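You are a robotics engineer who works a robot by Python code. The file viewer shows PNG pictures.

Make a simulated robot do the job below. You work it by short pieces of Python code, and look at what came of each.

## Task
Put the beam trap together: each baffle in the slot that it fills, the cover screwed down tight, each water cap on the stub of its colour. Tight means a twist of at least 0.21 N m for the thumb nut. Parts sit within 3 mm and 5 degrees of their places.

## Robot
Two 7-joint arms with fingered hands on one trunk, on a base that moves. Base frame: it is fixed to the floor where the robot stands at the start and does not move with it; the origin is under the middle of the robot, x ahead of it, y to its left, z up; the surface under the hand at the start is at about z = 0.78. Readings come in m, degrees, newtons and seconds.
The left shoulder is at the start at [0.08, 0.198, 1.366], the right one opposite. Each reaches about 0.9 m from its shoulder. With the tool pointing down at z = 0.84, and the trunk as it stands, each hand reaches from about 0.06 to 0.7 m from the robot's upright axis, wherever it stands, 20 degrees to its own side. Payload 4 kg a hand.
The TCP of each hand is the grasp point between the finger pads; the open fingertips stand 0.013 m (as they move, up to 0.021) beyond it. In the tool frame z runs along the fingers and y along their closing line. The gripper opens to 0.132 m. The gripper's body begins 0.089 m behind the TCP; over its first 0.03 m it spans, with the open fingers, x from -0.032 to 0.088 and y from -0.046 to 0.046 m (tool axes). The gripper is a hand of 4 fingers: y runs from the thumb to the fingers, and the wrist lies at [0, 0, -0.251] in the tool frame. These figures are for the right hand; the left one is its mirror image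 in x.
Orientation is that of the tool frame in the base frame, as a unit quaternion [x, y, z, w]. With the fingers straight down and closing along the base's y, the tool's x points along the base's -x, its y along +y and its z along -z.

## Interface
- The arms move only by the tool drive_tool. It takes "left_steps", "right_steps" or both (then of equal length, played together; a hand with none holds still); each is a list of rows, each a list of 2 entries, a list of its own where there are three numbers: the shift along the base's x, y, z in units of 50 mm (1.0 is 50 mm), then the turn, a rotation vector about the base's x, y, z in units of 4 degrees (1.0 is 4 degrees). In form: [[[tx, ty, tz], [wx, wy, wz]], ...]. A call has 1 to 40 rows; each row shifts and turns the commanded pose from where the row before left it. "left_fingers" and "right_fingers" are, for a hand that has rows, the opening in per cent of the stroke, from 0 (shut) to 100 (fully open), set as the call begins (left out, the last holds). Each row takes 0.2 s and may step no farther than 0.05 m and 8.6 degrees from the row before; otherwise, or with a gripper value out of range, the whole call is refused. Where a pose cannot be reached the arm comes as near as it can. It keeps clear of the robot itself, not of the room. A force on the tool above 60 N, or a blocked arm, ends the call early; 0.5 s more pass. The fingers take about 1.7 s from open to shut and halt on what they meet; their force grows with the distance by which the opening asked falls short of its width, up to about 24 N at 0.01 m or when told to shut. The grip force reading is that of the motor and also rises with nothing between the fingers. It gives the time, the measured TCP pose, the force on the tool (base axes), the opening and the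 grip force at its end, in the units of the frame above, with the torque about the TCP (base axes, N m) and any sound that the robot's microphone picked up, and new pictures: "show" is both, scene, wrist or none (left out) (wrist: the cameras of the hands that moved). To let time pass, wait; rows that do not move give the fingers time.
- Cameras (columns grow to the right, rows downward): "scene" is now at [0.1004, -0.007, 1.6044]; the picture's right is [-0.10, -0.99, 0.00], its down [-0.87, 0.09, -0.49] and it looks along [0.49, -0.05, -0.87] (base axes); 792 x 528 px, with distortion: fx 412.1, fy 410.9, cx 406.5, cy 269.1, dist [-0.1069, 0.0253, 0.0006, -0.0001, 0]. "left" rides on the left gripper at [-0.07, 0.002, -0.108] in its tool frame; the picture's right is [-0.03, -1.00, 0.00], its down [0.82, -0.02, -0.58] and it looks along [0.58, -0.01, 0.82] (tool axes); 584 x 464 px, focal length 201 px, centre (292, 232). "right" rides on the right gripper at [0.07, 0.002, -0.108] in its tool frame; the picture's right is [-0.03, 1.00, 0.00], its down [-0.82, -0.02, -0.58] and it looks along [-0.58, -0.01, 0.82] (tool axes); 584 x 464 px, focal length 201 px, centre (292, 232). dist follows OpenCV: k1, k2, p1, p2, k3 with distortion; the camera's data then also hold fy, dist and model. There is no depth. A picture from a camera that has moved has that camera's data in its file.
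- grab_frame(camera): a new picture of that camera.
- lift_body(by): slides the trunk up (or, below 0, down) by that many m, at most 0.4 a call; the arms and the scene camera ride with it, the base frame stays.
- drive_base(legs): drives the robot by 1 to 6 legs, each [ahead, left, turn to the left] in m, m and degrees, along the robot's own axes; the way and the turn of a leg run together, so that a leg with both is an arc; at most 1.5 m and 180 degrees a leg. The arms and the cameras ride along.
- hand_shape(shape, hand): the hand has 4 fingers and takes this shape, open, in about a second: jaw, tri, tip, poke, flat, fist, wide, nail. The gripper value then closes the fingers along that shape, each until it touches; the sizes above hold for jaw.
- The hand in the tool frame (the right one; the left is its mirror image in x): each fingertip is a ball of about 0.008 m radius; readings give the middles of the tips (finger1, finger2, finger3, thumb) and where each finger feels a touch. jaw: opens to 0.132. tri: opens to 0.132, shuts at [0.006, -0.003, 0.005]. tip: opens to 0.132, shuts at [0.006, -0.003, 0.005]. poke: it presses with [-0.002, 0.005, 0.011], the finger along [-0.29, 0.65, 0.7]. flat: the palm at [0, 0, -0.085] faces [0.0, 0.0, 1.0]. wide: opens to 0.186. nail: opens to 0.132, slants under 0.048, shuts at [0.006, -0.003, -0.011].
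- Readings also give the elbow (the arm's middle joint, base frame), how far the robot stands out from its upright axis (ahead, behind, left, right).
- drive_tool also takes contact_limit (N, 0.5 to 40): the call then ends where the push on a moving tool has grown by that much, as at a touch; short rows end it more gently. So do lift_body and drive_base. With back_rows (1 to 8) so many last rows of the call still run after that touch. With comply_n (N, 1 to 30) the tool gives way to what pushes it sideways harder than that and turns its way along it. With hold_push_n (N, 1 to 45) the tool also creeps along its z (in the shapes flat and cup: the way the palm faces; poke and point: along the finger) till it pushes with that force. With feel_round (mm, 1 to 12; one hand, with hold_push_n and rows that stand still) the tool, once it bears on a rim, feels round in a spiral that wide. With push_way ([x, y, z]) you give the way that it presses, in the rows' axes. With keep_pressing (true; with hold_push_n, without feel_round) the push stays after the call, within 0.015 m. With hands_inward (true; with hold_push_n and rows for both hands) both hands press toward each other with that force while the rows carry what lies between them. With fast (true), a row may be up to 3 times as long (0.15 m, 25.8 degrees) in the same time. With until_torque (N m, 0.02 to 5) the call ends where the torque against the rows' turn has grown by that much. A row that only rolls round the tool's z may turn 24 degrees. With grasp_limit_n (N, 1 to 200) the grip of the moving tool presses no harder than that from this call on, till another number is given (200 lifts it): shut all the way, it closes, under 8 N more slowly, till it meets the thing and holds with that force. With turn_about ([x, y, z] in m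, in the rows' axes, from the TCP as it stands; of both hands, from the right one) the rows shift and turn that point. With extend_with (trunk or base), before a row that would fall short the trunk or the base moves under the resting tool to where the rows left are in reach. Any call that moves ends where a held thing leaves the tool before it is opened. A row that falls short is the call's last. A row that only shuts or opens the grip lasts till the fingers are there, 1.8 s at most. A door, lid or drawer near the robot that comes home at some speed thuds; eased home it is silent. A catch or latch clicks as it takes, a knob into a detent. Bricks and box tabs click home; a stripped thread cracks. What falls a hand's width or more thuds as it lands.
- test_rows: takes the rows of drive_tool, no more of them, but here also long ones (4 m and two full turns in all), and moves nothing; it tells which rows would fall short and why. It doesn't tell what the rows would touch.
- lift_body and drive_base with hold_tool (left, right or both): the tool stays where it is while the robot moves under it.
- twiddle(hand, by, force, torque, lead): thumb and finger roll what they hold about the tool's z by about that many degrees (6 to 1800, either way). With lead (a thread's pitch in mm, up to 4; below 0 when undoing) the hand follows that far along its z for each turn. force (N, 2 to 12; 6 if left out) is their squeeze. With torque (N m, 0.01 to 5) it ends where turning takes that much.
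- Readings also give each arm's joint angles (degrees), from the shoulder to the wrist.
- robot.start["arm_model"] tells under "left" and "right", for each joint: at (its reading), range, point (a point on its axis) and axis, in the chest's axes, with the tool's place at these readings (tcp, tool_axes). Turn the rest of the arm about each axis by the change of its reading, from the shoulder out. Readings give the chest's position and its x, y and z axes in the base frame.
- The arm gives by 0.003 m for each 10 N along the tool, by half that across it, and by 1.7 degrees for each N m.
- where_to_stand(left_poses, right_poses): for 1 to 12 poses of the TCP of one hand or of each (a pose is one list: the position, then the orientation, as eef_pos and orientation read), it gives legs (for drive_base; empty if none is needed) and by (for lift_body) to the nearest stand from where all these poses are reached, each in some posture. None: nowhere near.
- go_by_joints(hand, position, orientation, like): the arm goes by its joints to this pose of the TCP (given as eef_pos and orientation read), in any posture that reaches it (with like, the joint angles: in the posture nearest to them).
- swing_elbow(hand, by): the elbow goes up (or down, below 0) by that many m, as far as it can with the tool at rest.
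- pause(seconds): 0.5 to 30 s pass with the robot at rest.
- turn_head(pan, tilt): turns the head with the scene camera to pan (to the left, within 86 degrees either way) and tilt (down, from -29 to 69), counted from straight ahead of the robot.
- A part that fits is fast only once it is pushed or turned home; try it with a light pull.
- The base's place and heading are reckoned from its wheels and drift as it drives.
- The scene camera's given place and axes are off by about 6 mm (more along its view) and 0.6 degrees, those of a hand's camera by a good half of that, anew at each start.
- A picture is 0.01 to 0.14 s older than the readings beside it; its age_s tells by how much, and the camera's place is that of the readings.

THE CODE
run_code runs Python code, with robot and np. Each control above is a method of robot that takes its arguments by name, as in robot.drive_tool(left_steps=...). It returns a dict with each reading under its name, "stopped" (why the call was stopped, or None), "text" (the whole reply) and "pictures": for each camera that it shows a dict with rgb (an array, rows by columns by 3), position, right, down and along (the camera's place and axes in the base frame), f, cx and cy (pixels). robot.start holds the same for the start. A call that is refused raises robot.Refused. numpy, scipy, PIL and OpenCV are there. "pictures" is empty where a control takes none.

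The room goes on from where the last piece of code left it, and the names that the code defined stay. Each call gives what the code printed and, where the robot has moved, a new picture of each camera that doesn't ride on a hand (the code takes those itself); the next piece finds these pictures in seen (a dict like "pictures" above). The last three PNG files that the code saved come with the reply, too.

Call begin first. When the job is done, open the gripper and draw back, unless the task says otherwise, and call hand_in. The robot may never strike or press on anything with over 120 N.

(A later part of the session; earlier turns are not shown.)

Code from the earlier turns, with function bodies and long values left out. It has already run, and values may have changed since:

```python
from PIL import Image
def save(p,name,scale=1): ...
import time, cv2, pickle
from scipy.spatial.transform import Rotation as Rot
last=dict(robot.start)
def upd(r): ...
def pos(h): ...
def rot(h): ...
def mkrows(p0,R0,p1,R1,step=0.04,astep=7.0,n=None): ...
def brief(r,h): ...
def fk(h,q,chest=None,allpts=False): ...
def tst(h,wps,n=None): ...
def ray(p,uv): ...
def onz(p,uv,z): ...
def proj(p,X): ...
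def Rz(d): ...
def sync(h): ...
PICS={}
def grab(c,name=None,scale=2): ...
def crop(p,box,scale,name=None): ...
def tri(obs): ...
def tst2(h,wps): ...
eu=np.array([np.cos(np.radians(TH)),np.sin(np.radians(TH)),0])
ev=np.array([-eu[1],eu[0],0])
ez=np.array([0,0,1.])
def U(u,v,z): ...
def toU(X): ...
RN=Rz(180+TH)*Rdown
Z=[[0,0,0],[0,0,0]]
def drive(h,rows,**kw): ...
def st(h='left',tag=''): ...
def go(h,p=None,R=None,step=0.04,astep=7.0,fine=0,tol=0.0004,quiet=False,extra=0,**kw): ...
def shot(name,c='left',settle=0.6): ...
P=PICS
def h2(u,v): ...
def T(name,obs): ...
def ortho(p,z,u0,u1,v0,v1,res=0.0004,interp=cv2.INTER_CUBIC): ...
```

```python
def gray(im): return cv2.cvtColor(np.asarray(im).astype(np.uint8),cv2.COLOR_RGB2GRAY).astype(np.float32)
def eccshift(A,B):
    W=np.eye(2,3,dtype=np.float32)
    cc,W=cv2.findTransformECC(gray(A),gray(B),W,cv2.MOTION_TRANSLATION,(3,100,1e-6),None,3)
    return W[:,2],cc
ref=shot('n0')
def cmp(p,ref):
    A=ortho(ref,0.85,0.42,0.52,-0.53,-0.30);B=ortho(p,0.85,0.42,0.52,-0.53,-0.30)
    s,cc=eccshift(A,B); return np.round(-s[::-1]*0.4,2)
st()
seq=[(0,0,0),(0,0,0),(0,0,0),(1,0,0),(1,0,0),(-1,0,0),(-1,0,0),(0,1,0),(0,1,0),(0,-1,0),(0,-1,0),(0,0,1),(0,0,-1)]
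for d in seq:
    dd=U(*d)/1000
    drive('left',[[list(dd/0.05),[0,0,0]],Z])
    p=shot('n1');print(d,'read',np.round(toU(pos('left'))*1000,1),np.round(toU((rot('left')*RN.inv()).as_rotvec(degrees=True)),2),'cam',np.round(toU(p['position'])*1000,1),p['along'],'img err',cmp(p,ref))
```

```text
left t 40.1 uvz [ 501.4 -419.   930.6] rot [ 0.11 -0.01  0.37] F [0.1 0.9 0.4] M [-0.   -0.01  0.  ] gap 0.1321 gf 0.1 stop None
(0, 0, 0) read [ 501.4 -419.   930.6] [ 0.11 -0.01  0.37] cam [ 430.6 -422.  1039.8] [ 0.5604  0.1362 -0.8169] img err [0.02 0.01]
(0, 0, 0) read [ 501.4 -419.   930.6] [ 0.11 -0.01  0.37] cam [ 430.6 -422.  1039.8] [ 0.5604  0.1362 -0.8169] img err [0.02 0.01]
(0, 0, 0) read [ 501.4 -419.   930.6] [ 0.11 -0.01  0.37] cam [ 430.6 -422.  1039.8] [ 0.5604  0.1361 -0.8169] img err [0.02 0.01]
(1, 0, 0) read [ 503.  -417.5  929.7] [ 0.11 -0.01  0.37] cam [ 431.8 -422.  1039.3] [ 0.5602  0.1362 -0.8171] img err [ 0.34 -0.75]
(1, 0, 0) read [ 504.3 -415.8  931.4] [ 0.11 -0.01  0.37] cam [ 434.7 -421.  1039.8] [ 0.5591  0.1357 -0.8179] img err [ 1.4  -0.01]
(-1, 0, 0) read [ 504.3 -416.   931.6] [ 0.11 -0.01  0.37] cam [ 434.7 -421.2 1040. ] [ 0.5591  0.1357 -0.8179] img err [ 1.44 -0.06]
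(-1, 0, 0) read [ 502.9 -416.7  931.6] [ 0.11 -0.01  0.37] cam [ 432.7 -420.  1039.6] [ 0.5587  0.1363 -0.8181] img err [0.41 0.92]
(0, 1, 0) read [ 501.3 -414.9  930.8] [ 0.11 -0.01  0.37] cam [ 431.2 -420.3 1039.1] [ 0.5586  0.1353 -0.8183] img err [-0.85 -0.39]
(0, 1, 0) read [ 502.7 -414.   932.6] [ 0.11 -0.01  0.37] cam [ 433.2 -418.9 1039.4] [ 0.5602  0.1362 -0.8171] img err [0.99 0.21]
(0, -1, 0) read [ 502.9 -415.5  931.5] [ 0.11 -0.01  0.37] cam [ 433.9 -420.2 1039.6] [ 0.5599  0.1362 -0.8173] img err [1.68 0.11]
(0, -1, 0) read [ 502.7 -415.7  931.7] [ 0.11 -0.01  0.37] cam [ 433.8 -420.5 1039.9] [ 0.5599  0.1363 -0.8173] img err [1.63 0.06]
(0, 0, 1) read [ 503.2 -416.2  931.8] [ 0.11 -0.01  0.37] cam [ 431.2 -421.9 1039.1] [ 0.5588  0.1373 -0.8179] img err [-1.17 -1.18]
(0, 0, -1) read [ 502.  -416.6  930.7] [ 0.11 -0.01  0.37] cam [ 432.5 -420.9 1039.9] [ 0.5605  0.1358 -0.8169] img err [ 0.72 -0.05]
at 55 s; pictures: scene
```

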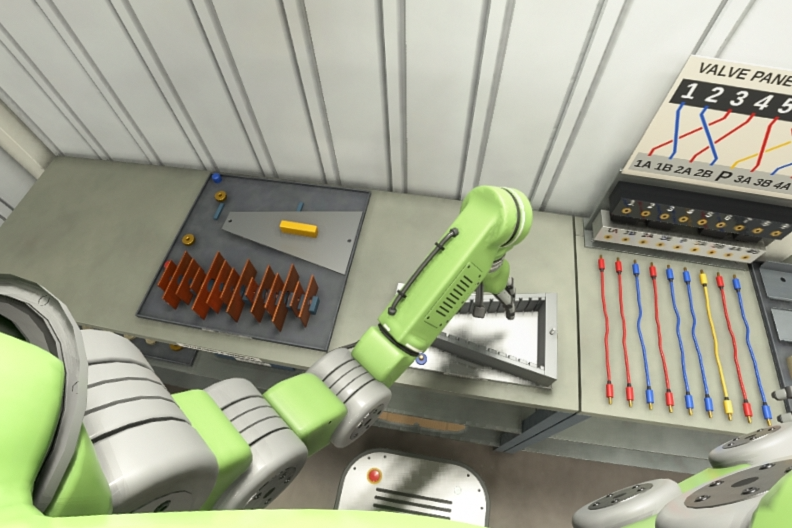

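```python
def Ru(d): return Rot.from_rotvec(eu*d,degrees=True)
def Rv(d): return Rot.from_rotvec(ev*d,degrees=True)
go('left',U(0.53,-0.43,0.90),RN);shot('T4')
go('left',U(0.53,-0.52,0.90),RN);shot('T5')
go('left',U(0.56,-0.50,0.91),Rv(12)*RN);shot('T6')
go('left',U(0.56,-0.35,0.91),Rv(12)*RN);shot('T7')
for i,n in enumerate(['T4','T6','T7']):
    Image.fromarray(ortho(P[n],0.849,0.39,0.61,-0.62,-0.25,0.00025)).save('abc'[i]+'.png')
```

```text
left t 55.6 uvz [ 530.5 -431.5  902. ] rot [-0.14 -0.22 -0.21] F [ 0.5 -0.   0.5] M [ 0.    0.   -0.01] gap 0.1321 gf 0.0 stop None
 left t 57.4 uvz [ 530.  -518.4  899.4] rot [0.01 0.11 0.02] F [0.5 0.4 0.5] M [0.04 0.03 0.  ] gap 0.1321 gf 0.0 stop None
 left t 59.0 uvz [ 559.6 -501.5  909.4] rot [ 0.34 12.2   0.09] F [0. 0. 0.] M [ 0.03 -0.02 -0.02] gap 0.1321 gf 0.0 stop None
 left t 60.9 uvz [ 556.1 -348.4  909. ] rot [-0.41 11.69 -0.15] F [ 0.4  0.  -0.5] M [-0.03 -0.    0.  ] gap 0.1321 gf 0.0 stop None
at 61 s; pictures: scene, a.png, b.png, c.png
```

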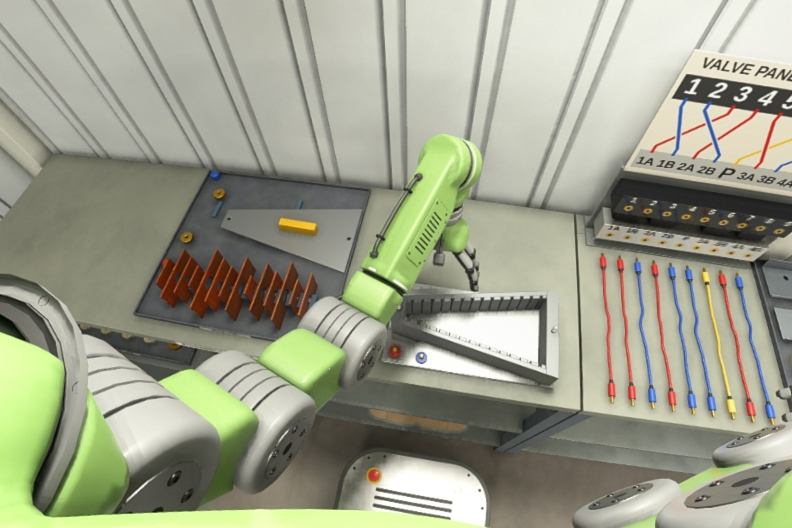

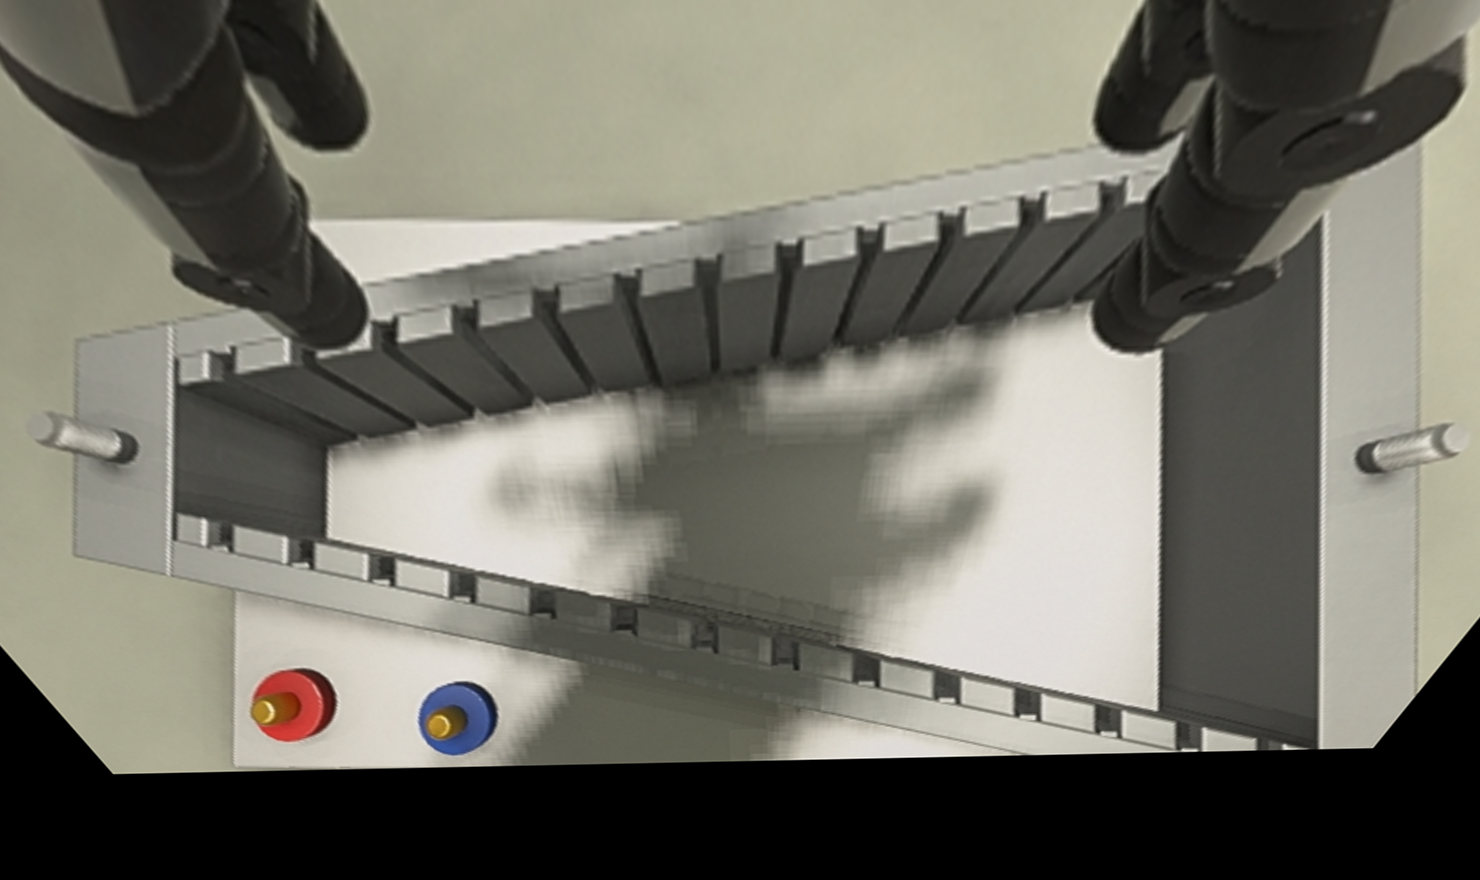

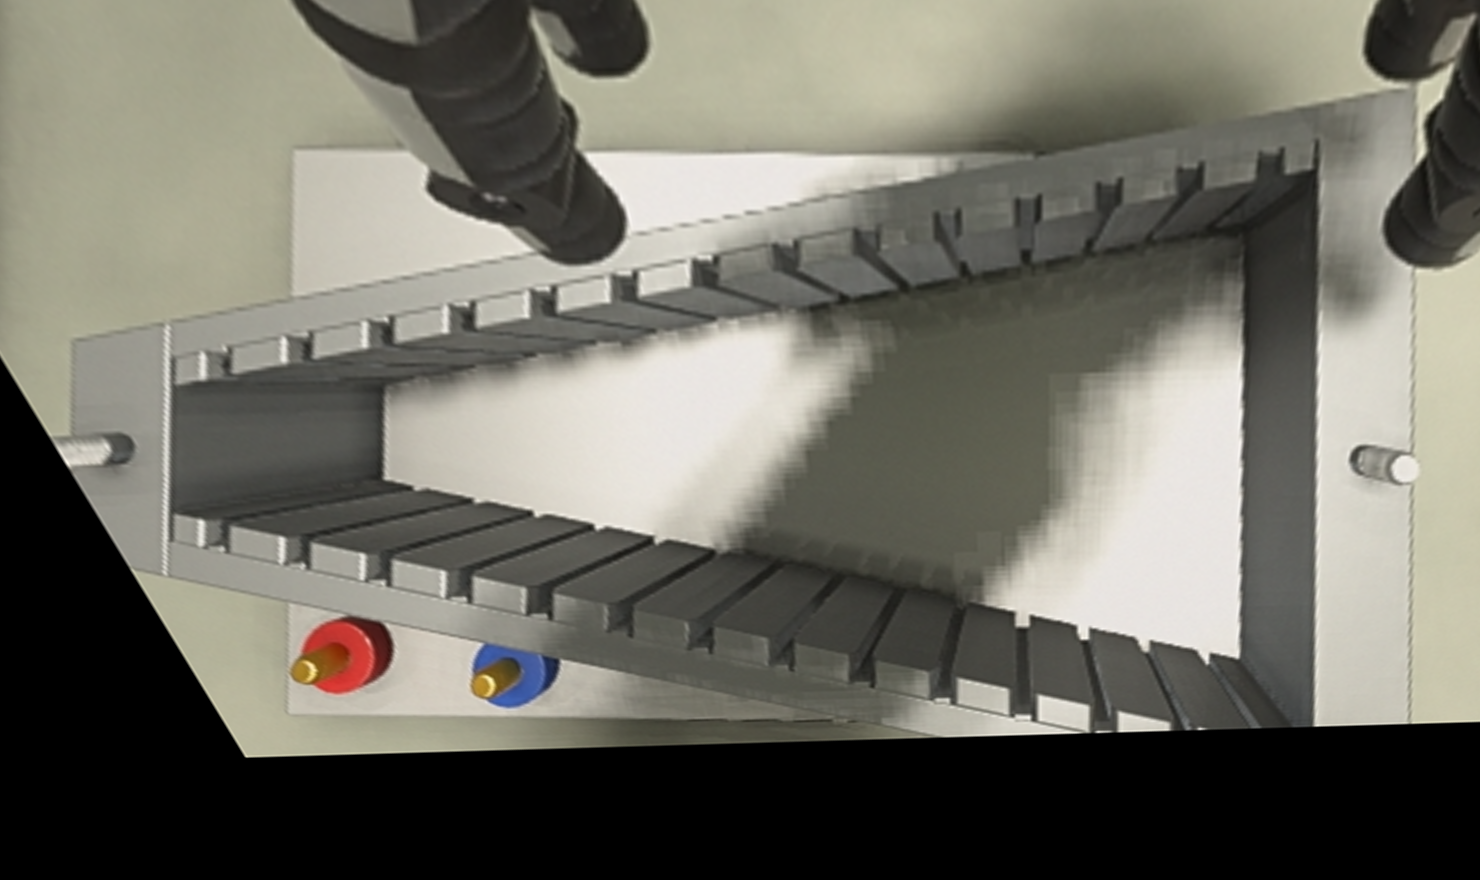

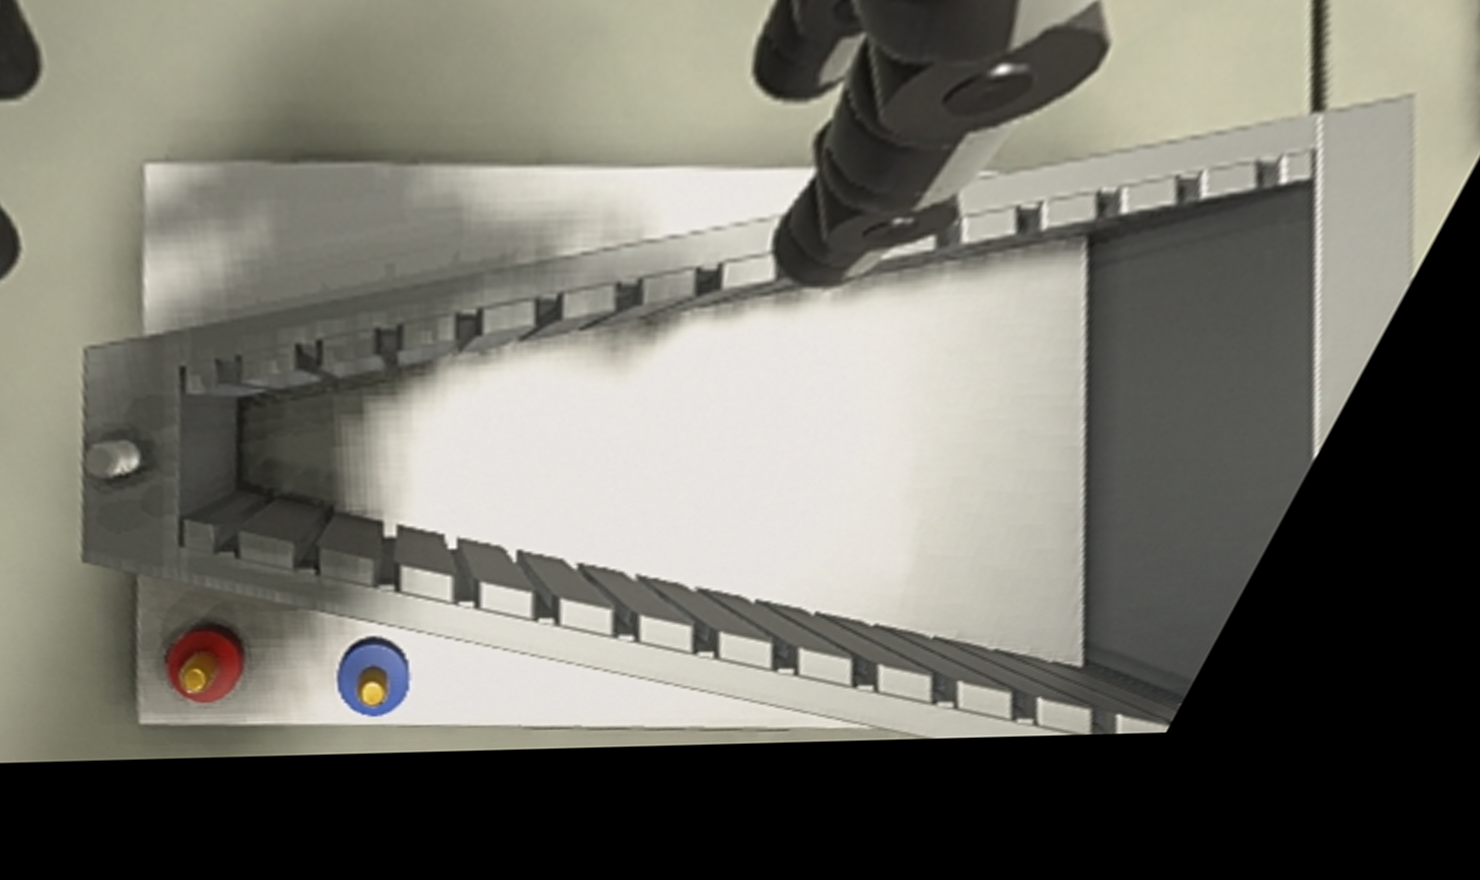

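```python
go('left',U(0.52,-0.30,0.93),RN);shot('T8')
go('left',U(0.52,-0.14,0.93),RN);shot('K0')
for i,v in enumerate([-0.03,0.07,0.17,0.26]):
    go('left',U(0.53,v,0.91),RN);shot('K%d'%(i+1))
    print(last['left_joint angles'])
for i,n in enumerate(['K1','K3','K4']): save(P[n],'abc'[i]+'.png',2)
```

```text
left t 62.3 uvz [ 520.1 -299.2  931.5] rot [-0.37 -0.19  0.02] F [0.1 1.6 1. ] M [-0.    0.03 -0.01] gap 0.1321 gf 0.0 stop None
 left t 64.2 uvz [ 521.8 -140.3  929.3] rot [-0.34  0.04 -0.09] F [-1.   0.4  0.1] M [-0.01  0.01  0.02] gap 0.1321 gf 0.1 stop None
 left t 65.9 uvz [529.2 -30.1 913.2] rot [-0.22  0.14  0.37] F [-0.3 -0.3  0.5] M [0. 0. 0.] gap 0.1321 gf 0.0 stop None
[20.3, -0.2, 29.5, 82.3, 121.8, 145.5, 12.2]
 left t 68.0 uvz [533.6  68.7 909.8] rot [ 0.46 -0.05 -0.09] F [-0.1 -0.1 -0.1] M [-0.01 -0.02 -0.03] gap 0.1321 gf 0.1 stop None
[31.5, 10.1, 25.3, 74.0, 125.6, 140.2, 4.4]
 left t 69.7 uvz [528.2 170.4 905.9] rot [-0.46  0.05 -0.09] F [-0.5 -0.3 -0.7] M [0.04 0.03 0.01] gap 0.1321 gf 0.0 stop None
[41.7, 24.5, 18.2, 61.8, 132.0, 131.7, 0.3]
 left t 71.3 uvz [532.1 262.9 911.6] rot [-0.23  0.02  0.26] F [ 0.5 -0.1  0. ] M [-0.01 -0.02  0.  ] gap 0.1321 gf 0.1 stop None
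[48.4, 45.0, 6.6, 43.2, 141.4, 116.2, 3.4]
at 72 s; pictures: scene, a.png, b.png, c.png
```

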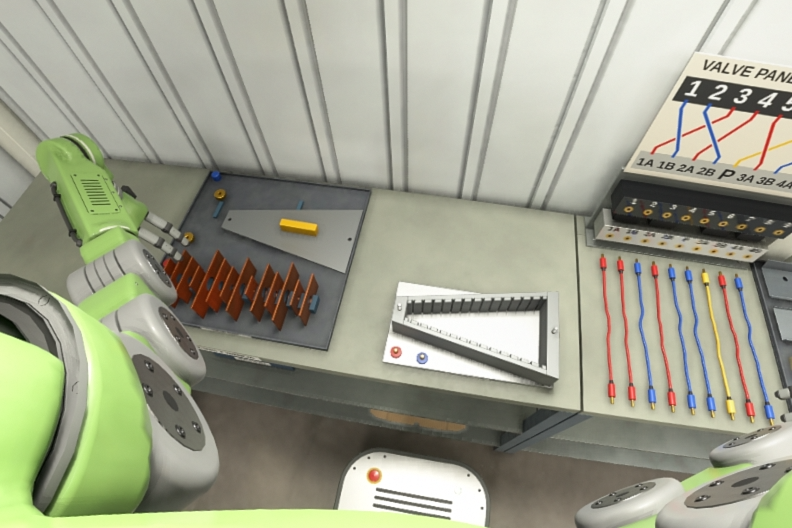

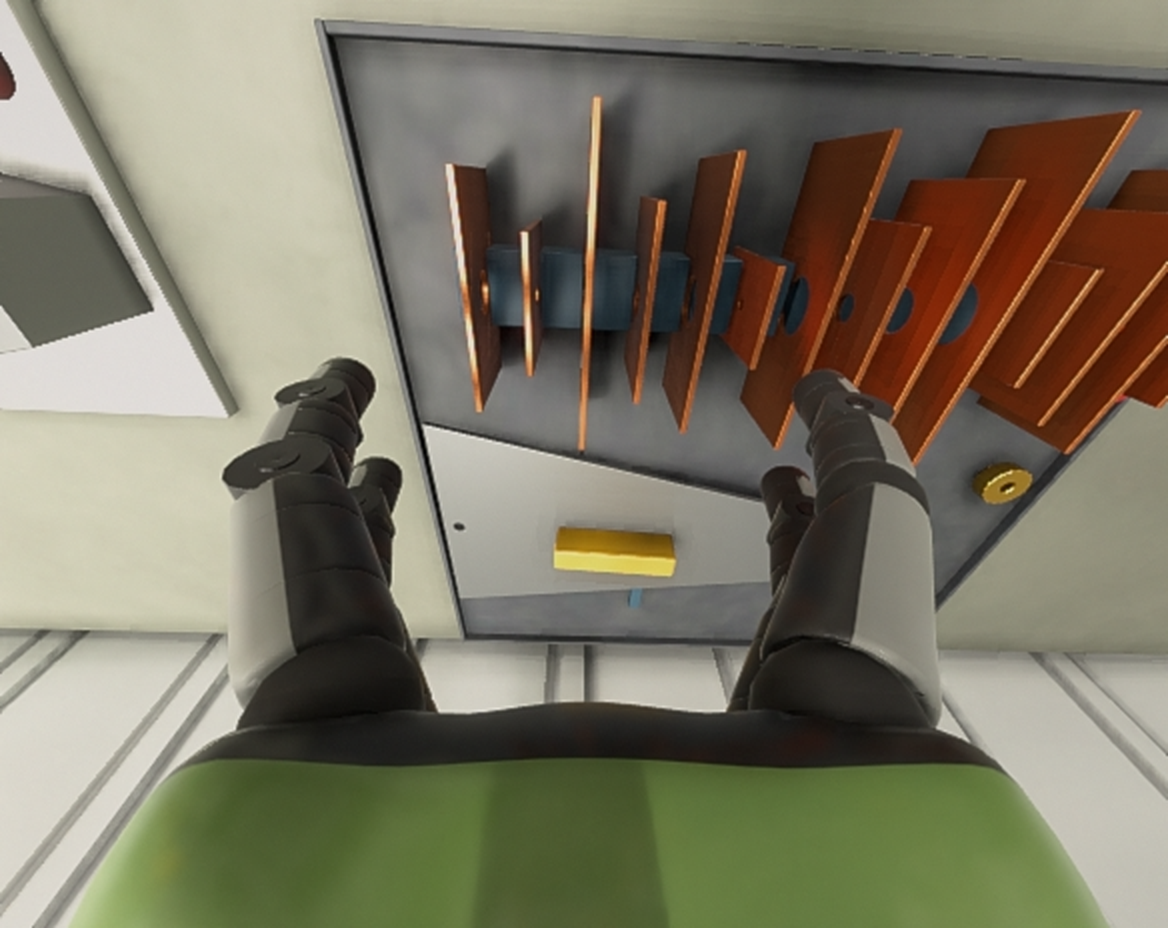

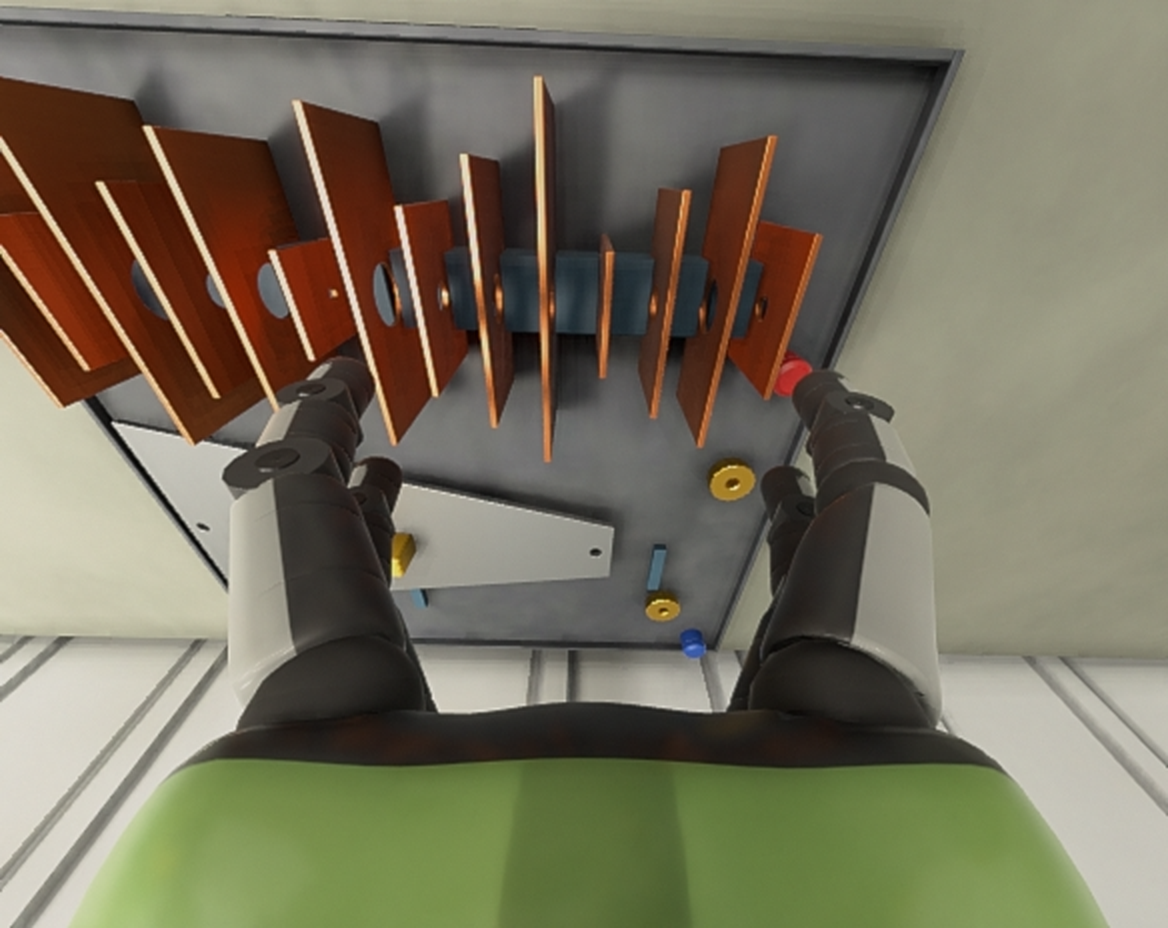

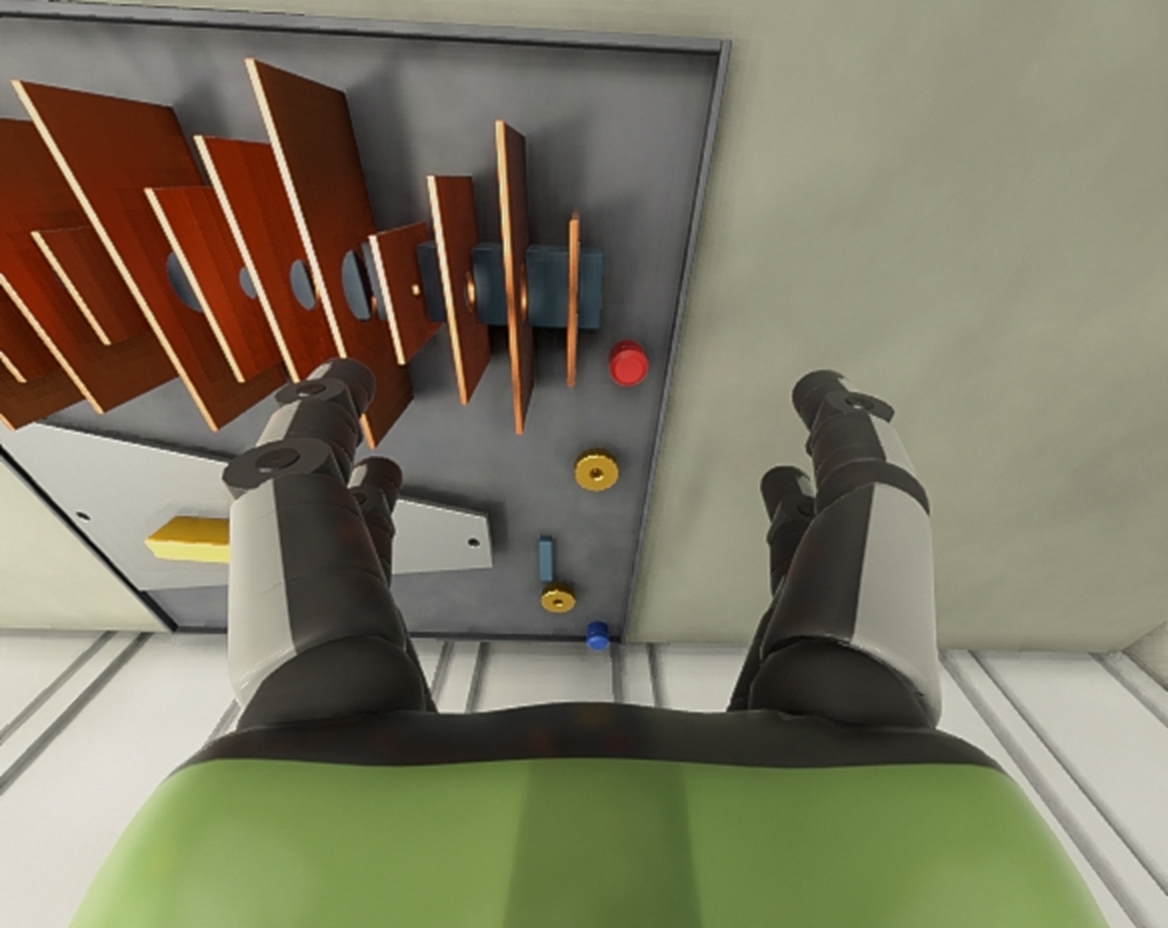

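```python
def T(name,obs):
    X,res=tri([(P[k],h2(*uv)) for k,uv in obs.items()]);print(name,np.round(toU(X)*1000,1),np.array(res).tolist());return X
T('b10 near top',dict(K1=(1136,112),K3=(538,77),K4=(250,60)))
T('b10 far top',dict(K3=(547,461),K4=(372,447)))
T('b10 near bot',dict(K1=(988,130),K4=(346,93)))
T('b7 near top',dict(K1=(898,130),K3=(296,101),K4=(16,82)))
T('b7 far top',dict(K1=(778,448),K3=(394,444),K4=(216,430)))
T('b7 near bot',dict(K1=(815,144),K3=(379,123),K4=(173,107)))
T('tray corner',dict(K3=(964,50),K4=(732,40)))
T('red cap top',dict(K4=(629,367),K3=(795,377)))
T('nut1 top',dict(K4=(597,473),K3=(733,483),K1=(1007,487)))
T('nut2 top',dict(K4=(559,602),K3=(663,609)))
T('blue top',dict(K4=(598,641),K3=(694,649)))
T('cover hole narrow',dict(K4=(474,543),K3=(595,552)))
T('cover hole wide',dict(K4=(83,517),K3=(203,527),K1=(459,526)))
ims=[ortho(P[n],0.843,0.41,0.59,-0.10,0.29,0.0003) for n in ['K1','K2','K3','K4']]
Image.fromarray(np.vstack(ims[:2])).save('a.png');Image.fromarray(np.vstack(ims[2:])).save('b.png')
```

```text
b10 near top [432.  151.4 841.5] [[0.7, -0.5], [-0.5, 1.2], [0.2, -0.5]]
b10 far top [577.7 150.1 842.8] [[0.0, -0.6], [-0.1, 0.6]]
b10 near bot [431.9 151.6 779.9] [[-0.0, 0.0], [-0.0, 0.0]]
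b7 near top [439.4  72.9 841.5] [[0.1, -0.3], [0.5, 1.1], [-0.7, -0.8]]
b7 far top [570.2  72.  841.5] [[-0.1, 0.2], [0.4, -0.4], [-0.5, 0.2]]
b7 near bot [439.1  73.4 780.2] [[0.4, -0.6], [-0.5, 0.5], [0.6, 0.2]]
tray corner [413.1 314.1 794. ] [[-0.2, 0.4], [0.1, -0.4]]
red cap top [543.4 284.8 807.2] [[-0.0, 0.1], [0.0, -0.1]]
nut1 top [624.9 271.9 797.3] [[0.4, 0.6], [-0.7, -0.4], [0.4, -0.1]]
nut2 top [769.9 244.3 796.4] [[-0.0, 0.1], [0.0, -0.1]]
blue top [828.7 282.3 798.8] [[-0.0, 0.4], [-0.0, -0.5]]
cover hole narrow [689.3 180.1 803.6] [[-0.1, 0.3], [0.0, -0.3]]
cover hole wide [ 686.4 -127.6  787.3] [[-0.2, -0.2], [0.3, -0.3], [-0.1, 0.4]]
at 72 s; pictures: a.png, b.png
```

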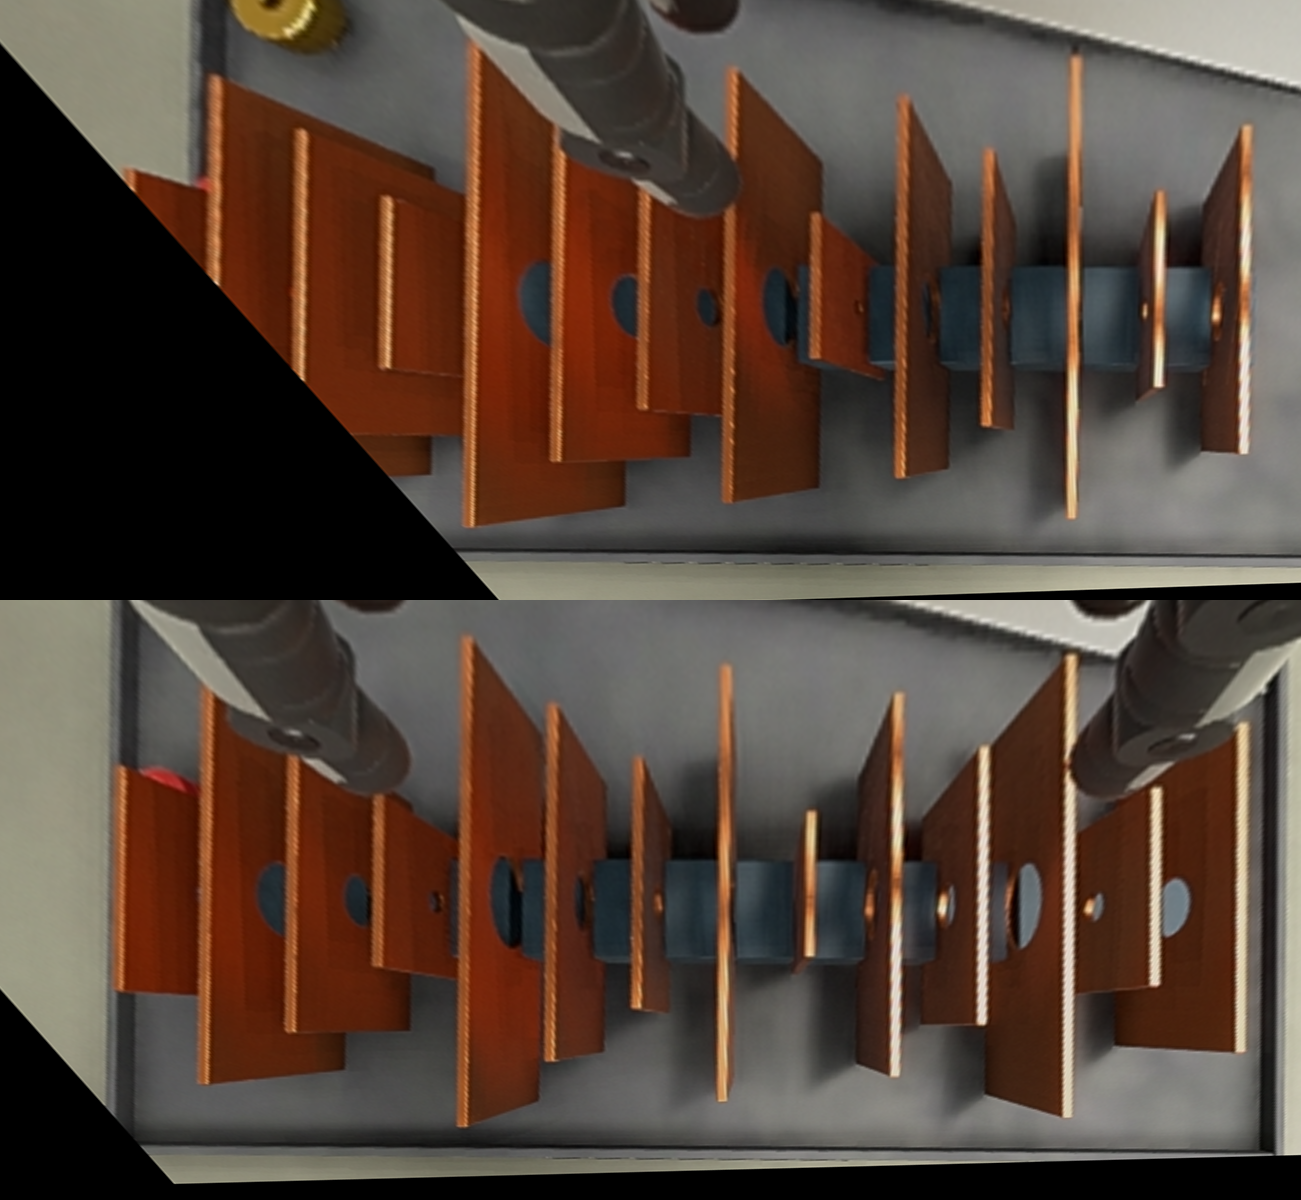

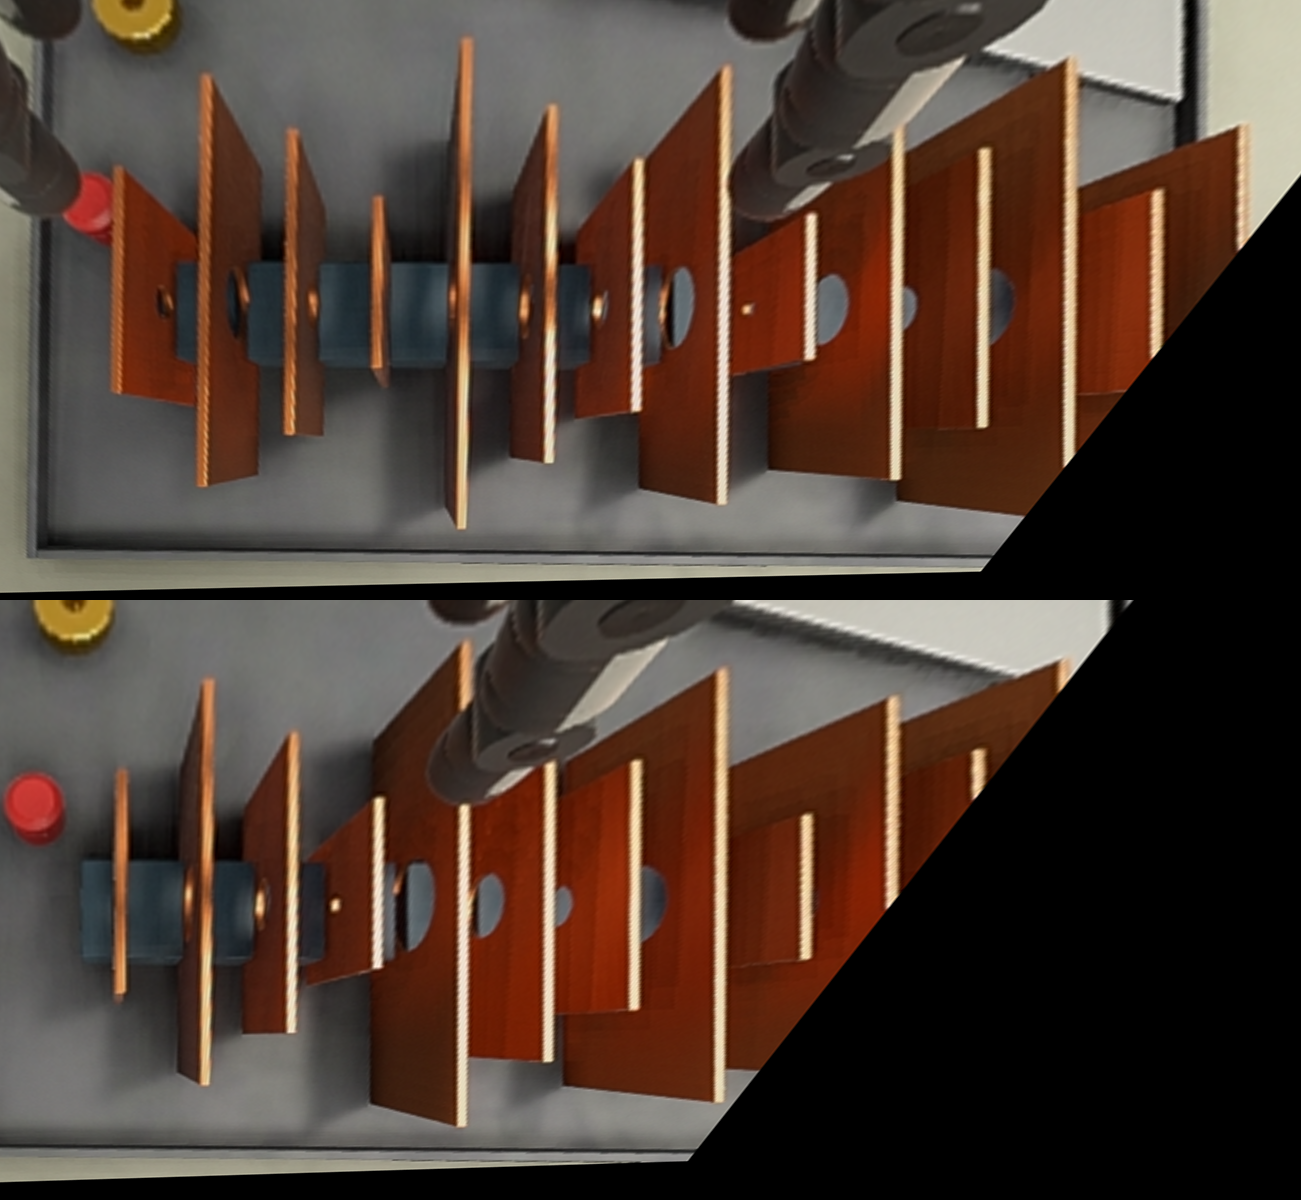

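```python
go('left',U(0.52,-0.18,0.93),RN)
r=drive('left',[Z]*3,fingers=8);st();print(last['left_fingertips'])
save(shot('F8'),'a.png',2)
r=drive('left',[Z]*3,fingers=0);st();print(last['left_fingertips'])
save(shot('F0'),'b.png',2)
p=shot('SF','scene');crop(p,(330,150,530,350),5,'c.png')
```

```text
left t 74.8 uvz [ 515.7 -185.4  927.4] rot [ 0.43 -0.28 -0.21] F [0.6 0.5 0. ] M [-0.01  0.   -0.01] gap 0.1321 gf 0.1 stop None
 left t 78.1 uvz [ 517.5 -183.   928.7] rot [ 0.22 -0.14 -0.09] F [-0.4 -0.6 -0.6] M [-0.04 -0.   -0.04] gap 0.0099 gf 0.1 stop None
[[-0.0179, 0.0121, 0.0048], [0.0182, 0.0127, 0.005], [0.0179, -0.013, 0.0043], [-0.0182, -0.0132, 0.0052]]
 left t 80.0 uvz [ 517.4 -183.1  928.6] rot [ 0.23 -0.02 -0.09] F [ 0.5 -0.   0.5] M [-0.01  0.01  0.03] gap 0.0 gf 23.5 stop None
[[-0.0183, 0.0058, 0.0047], [0.0179, 0.0055, 0.0039], [0.0171, -0.0043, 0.0039], [-0.0179, -0.0036, 0.0039]]
at 81 s; pictures: scene, a.png, b.png, c.png
```

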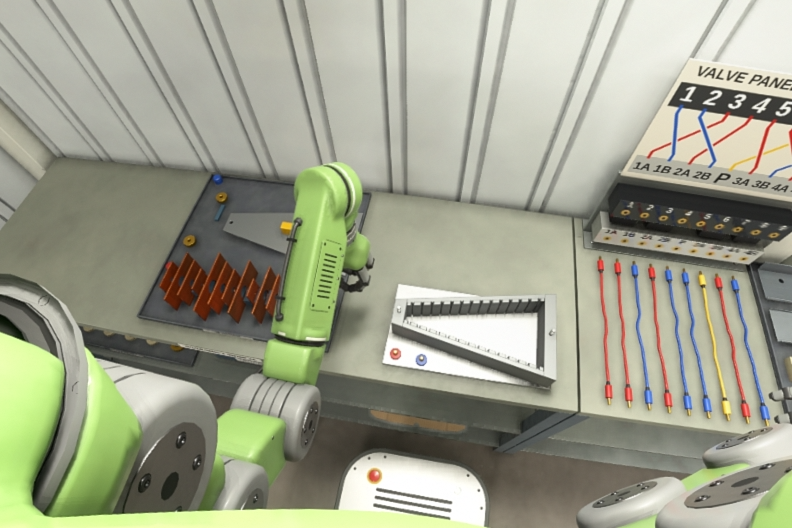

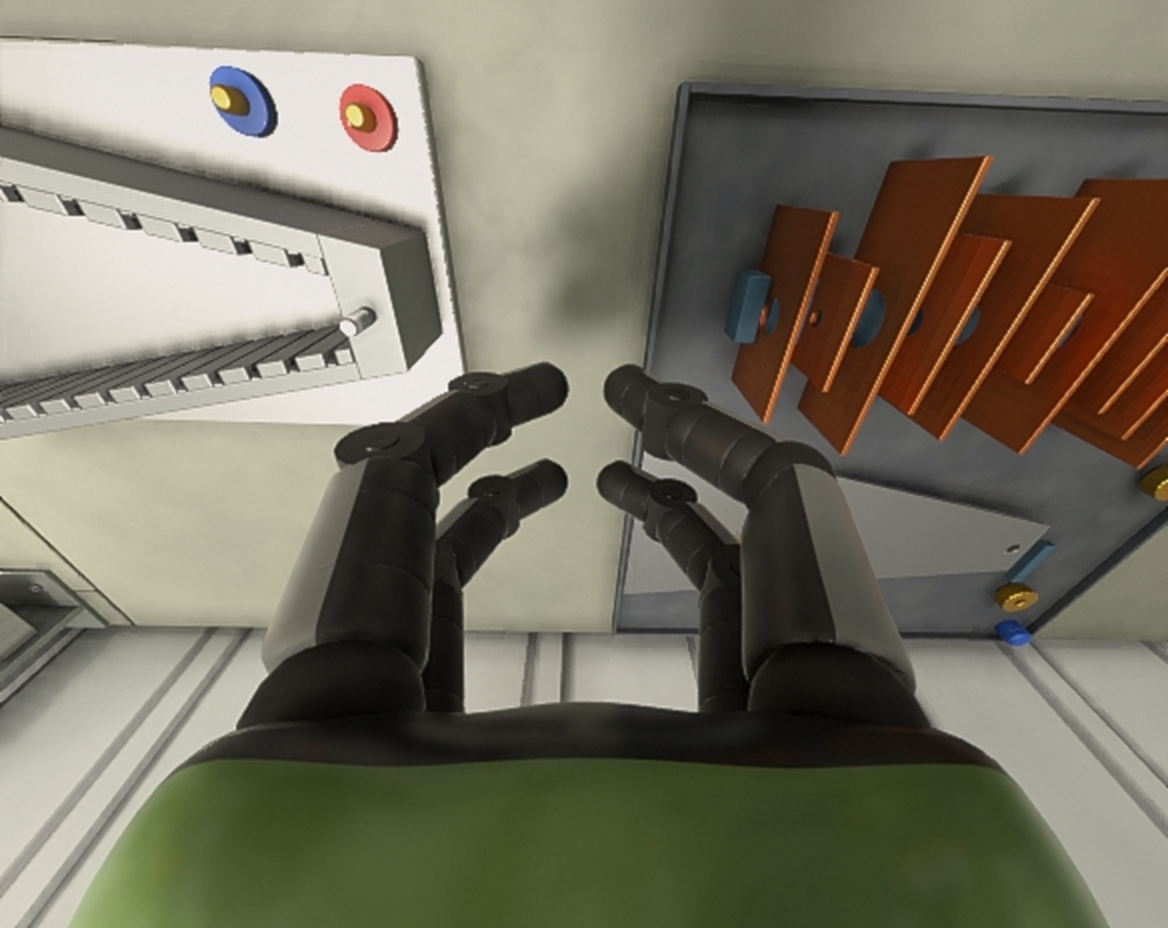

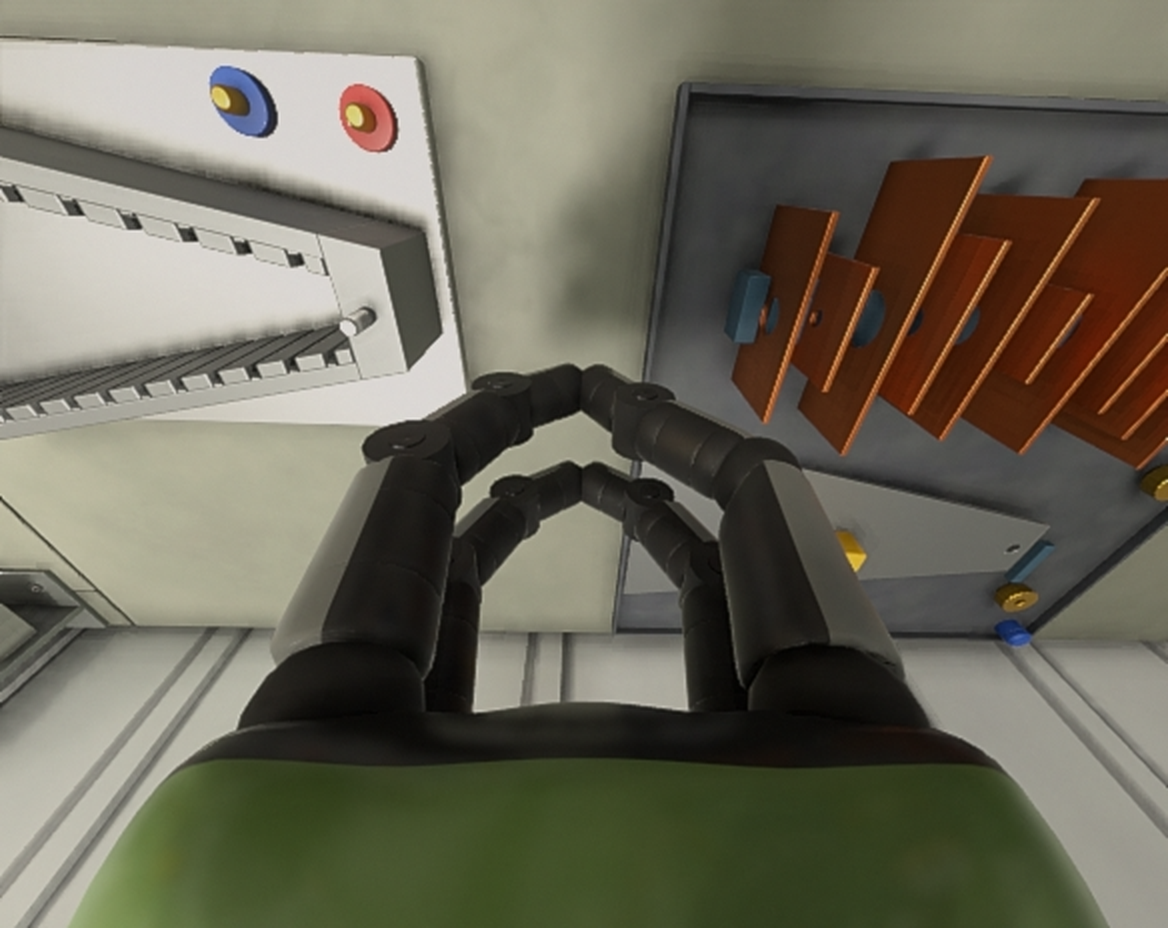

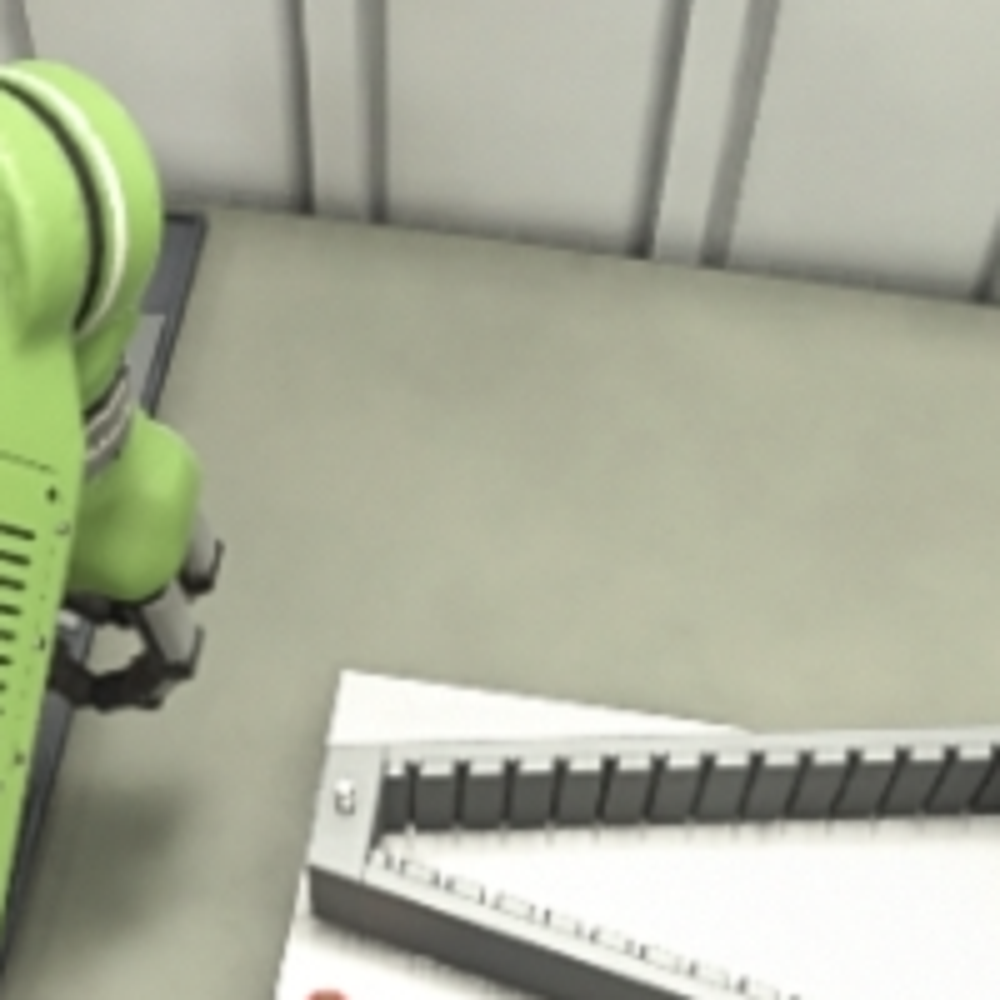

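```python
def toolcam(p):
    R=Rot.from_quat(p['q']).as_matrix()
    q=dict(p);q['position']=R.T@(np.array(p['position'])-p['tcp'])
    for k in('right','down','along'): q[k]=R.T@np.array(p[k])
    return q
tcs=[toolcam(P[k]) for k in P if P[k].get('cam')=='left']
print(len(tcs));
for k in('position','right','down','along'): print(k,np.mean([t[k] for t in tcs],0),np.std([t[k] for t in tcs],0))
CAM0=dict(f=200.6,cx=292.0,cy=232.0,**{k:np.mean([t[k] for t in tcs],0) for k in('position','right','down','along')})
def onx(c,uv,x):
    v=ray(c,uv);o=c['position'];t=(x-o[0])/v[:,0];return o+v*t[:,None]
for n,uv,x in [('tipL',(546,385),-0.018),('tipR',(626,388),-0.018),('dipL',(478,384),-0.027),('dipR',(679,395),-0.027),('pipL',(380,443),-0.028),('tipL far',(548,479),0.018),('tipR far',(616,481),0.018),('dipL far',(494,490),0.009),('dipR far',(673,492),0.009)]:
    print(n,onx(CAM0,h2(*uv),x)*1000)
crop(P['F8'],(200,160,380,290),7,'a.png')
```

```text
18
position [-0.0708  0.0035 -0.1084] [0.0008 0.0009 0.0009]
right [-0.0249 -0.9997 -0.0005] [0.0012 0.     0.0015]
down [ 0.8159 -0.02   -0.5779] [0.0008 0.0011 0.0011]
along [ 0.5778 -0.0148  0.8161] [0.0012 0.0016 0.0008]
tipL [[-18.     14.193   8.979]]
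tipR [[-18.     -10.9336   8.1036]]
dipL [[-27.      29.9604 -11.3827]]
dipR [[-27.     -21.644  -15.2526]]
pipL [[-28.      42.2661 -42.1048]]
tipL far [[18.     14.4462  7.4252]]
tipR far [[ 18.     -10.255    7.0211]]
dipL far [[  9.      29.765  -10.5139]]
dipR far [[  9.     -26.6056  -9.813 ]]
at 81 s; pictures: a.png
```

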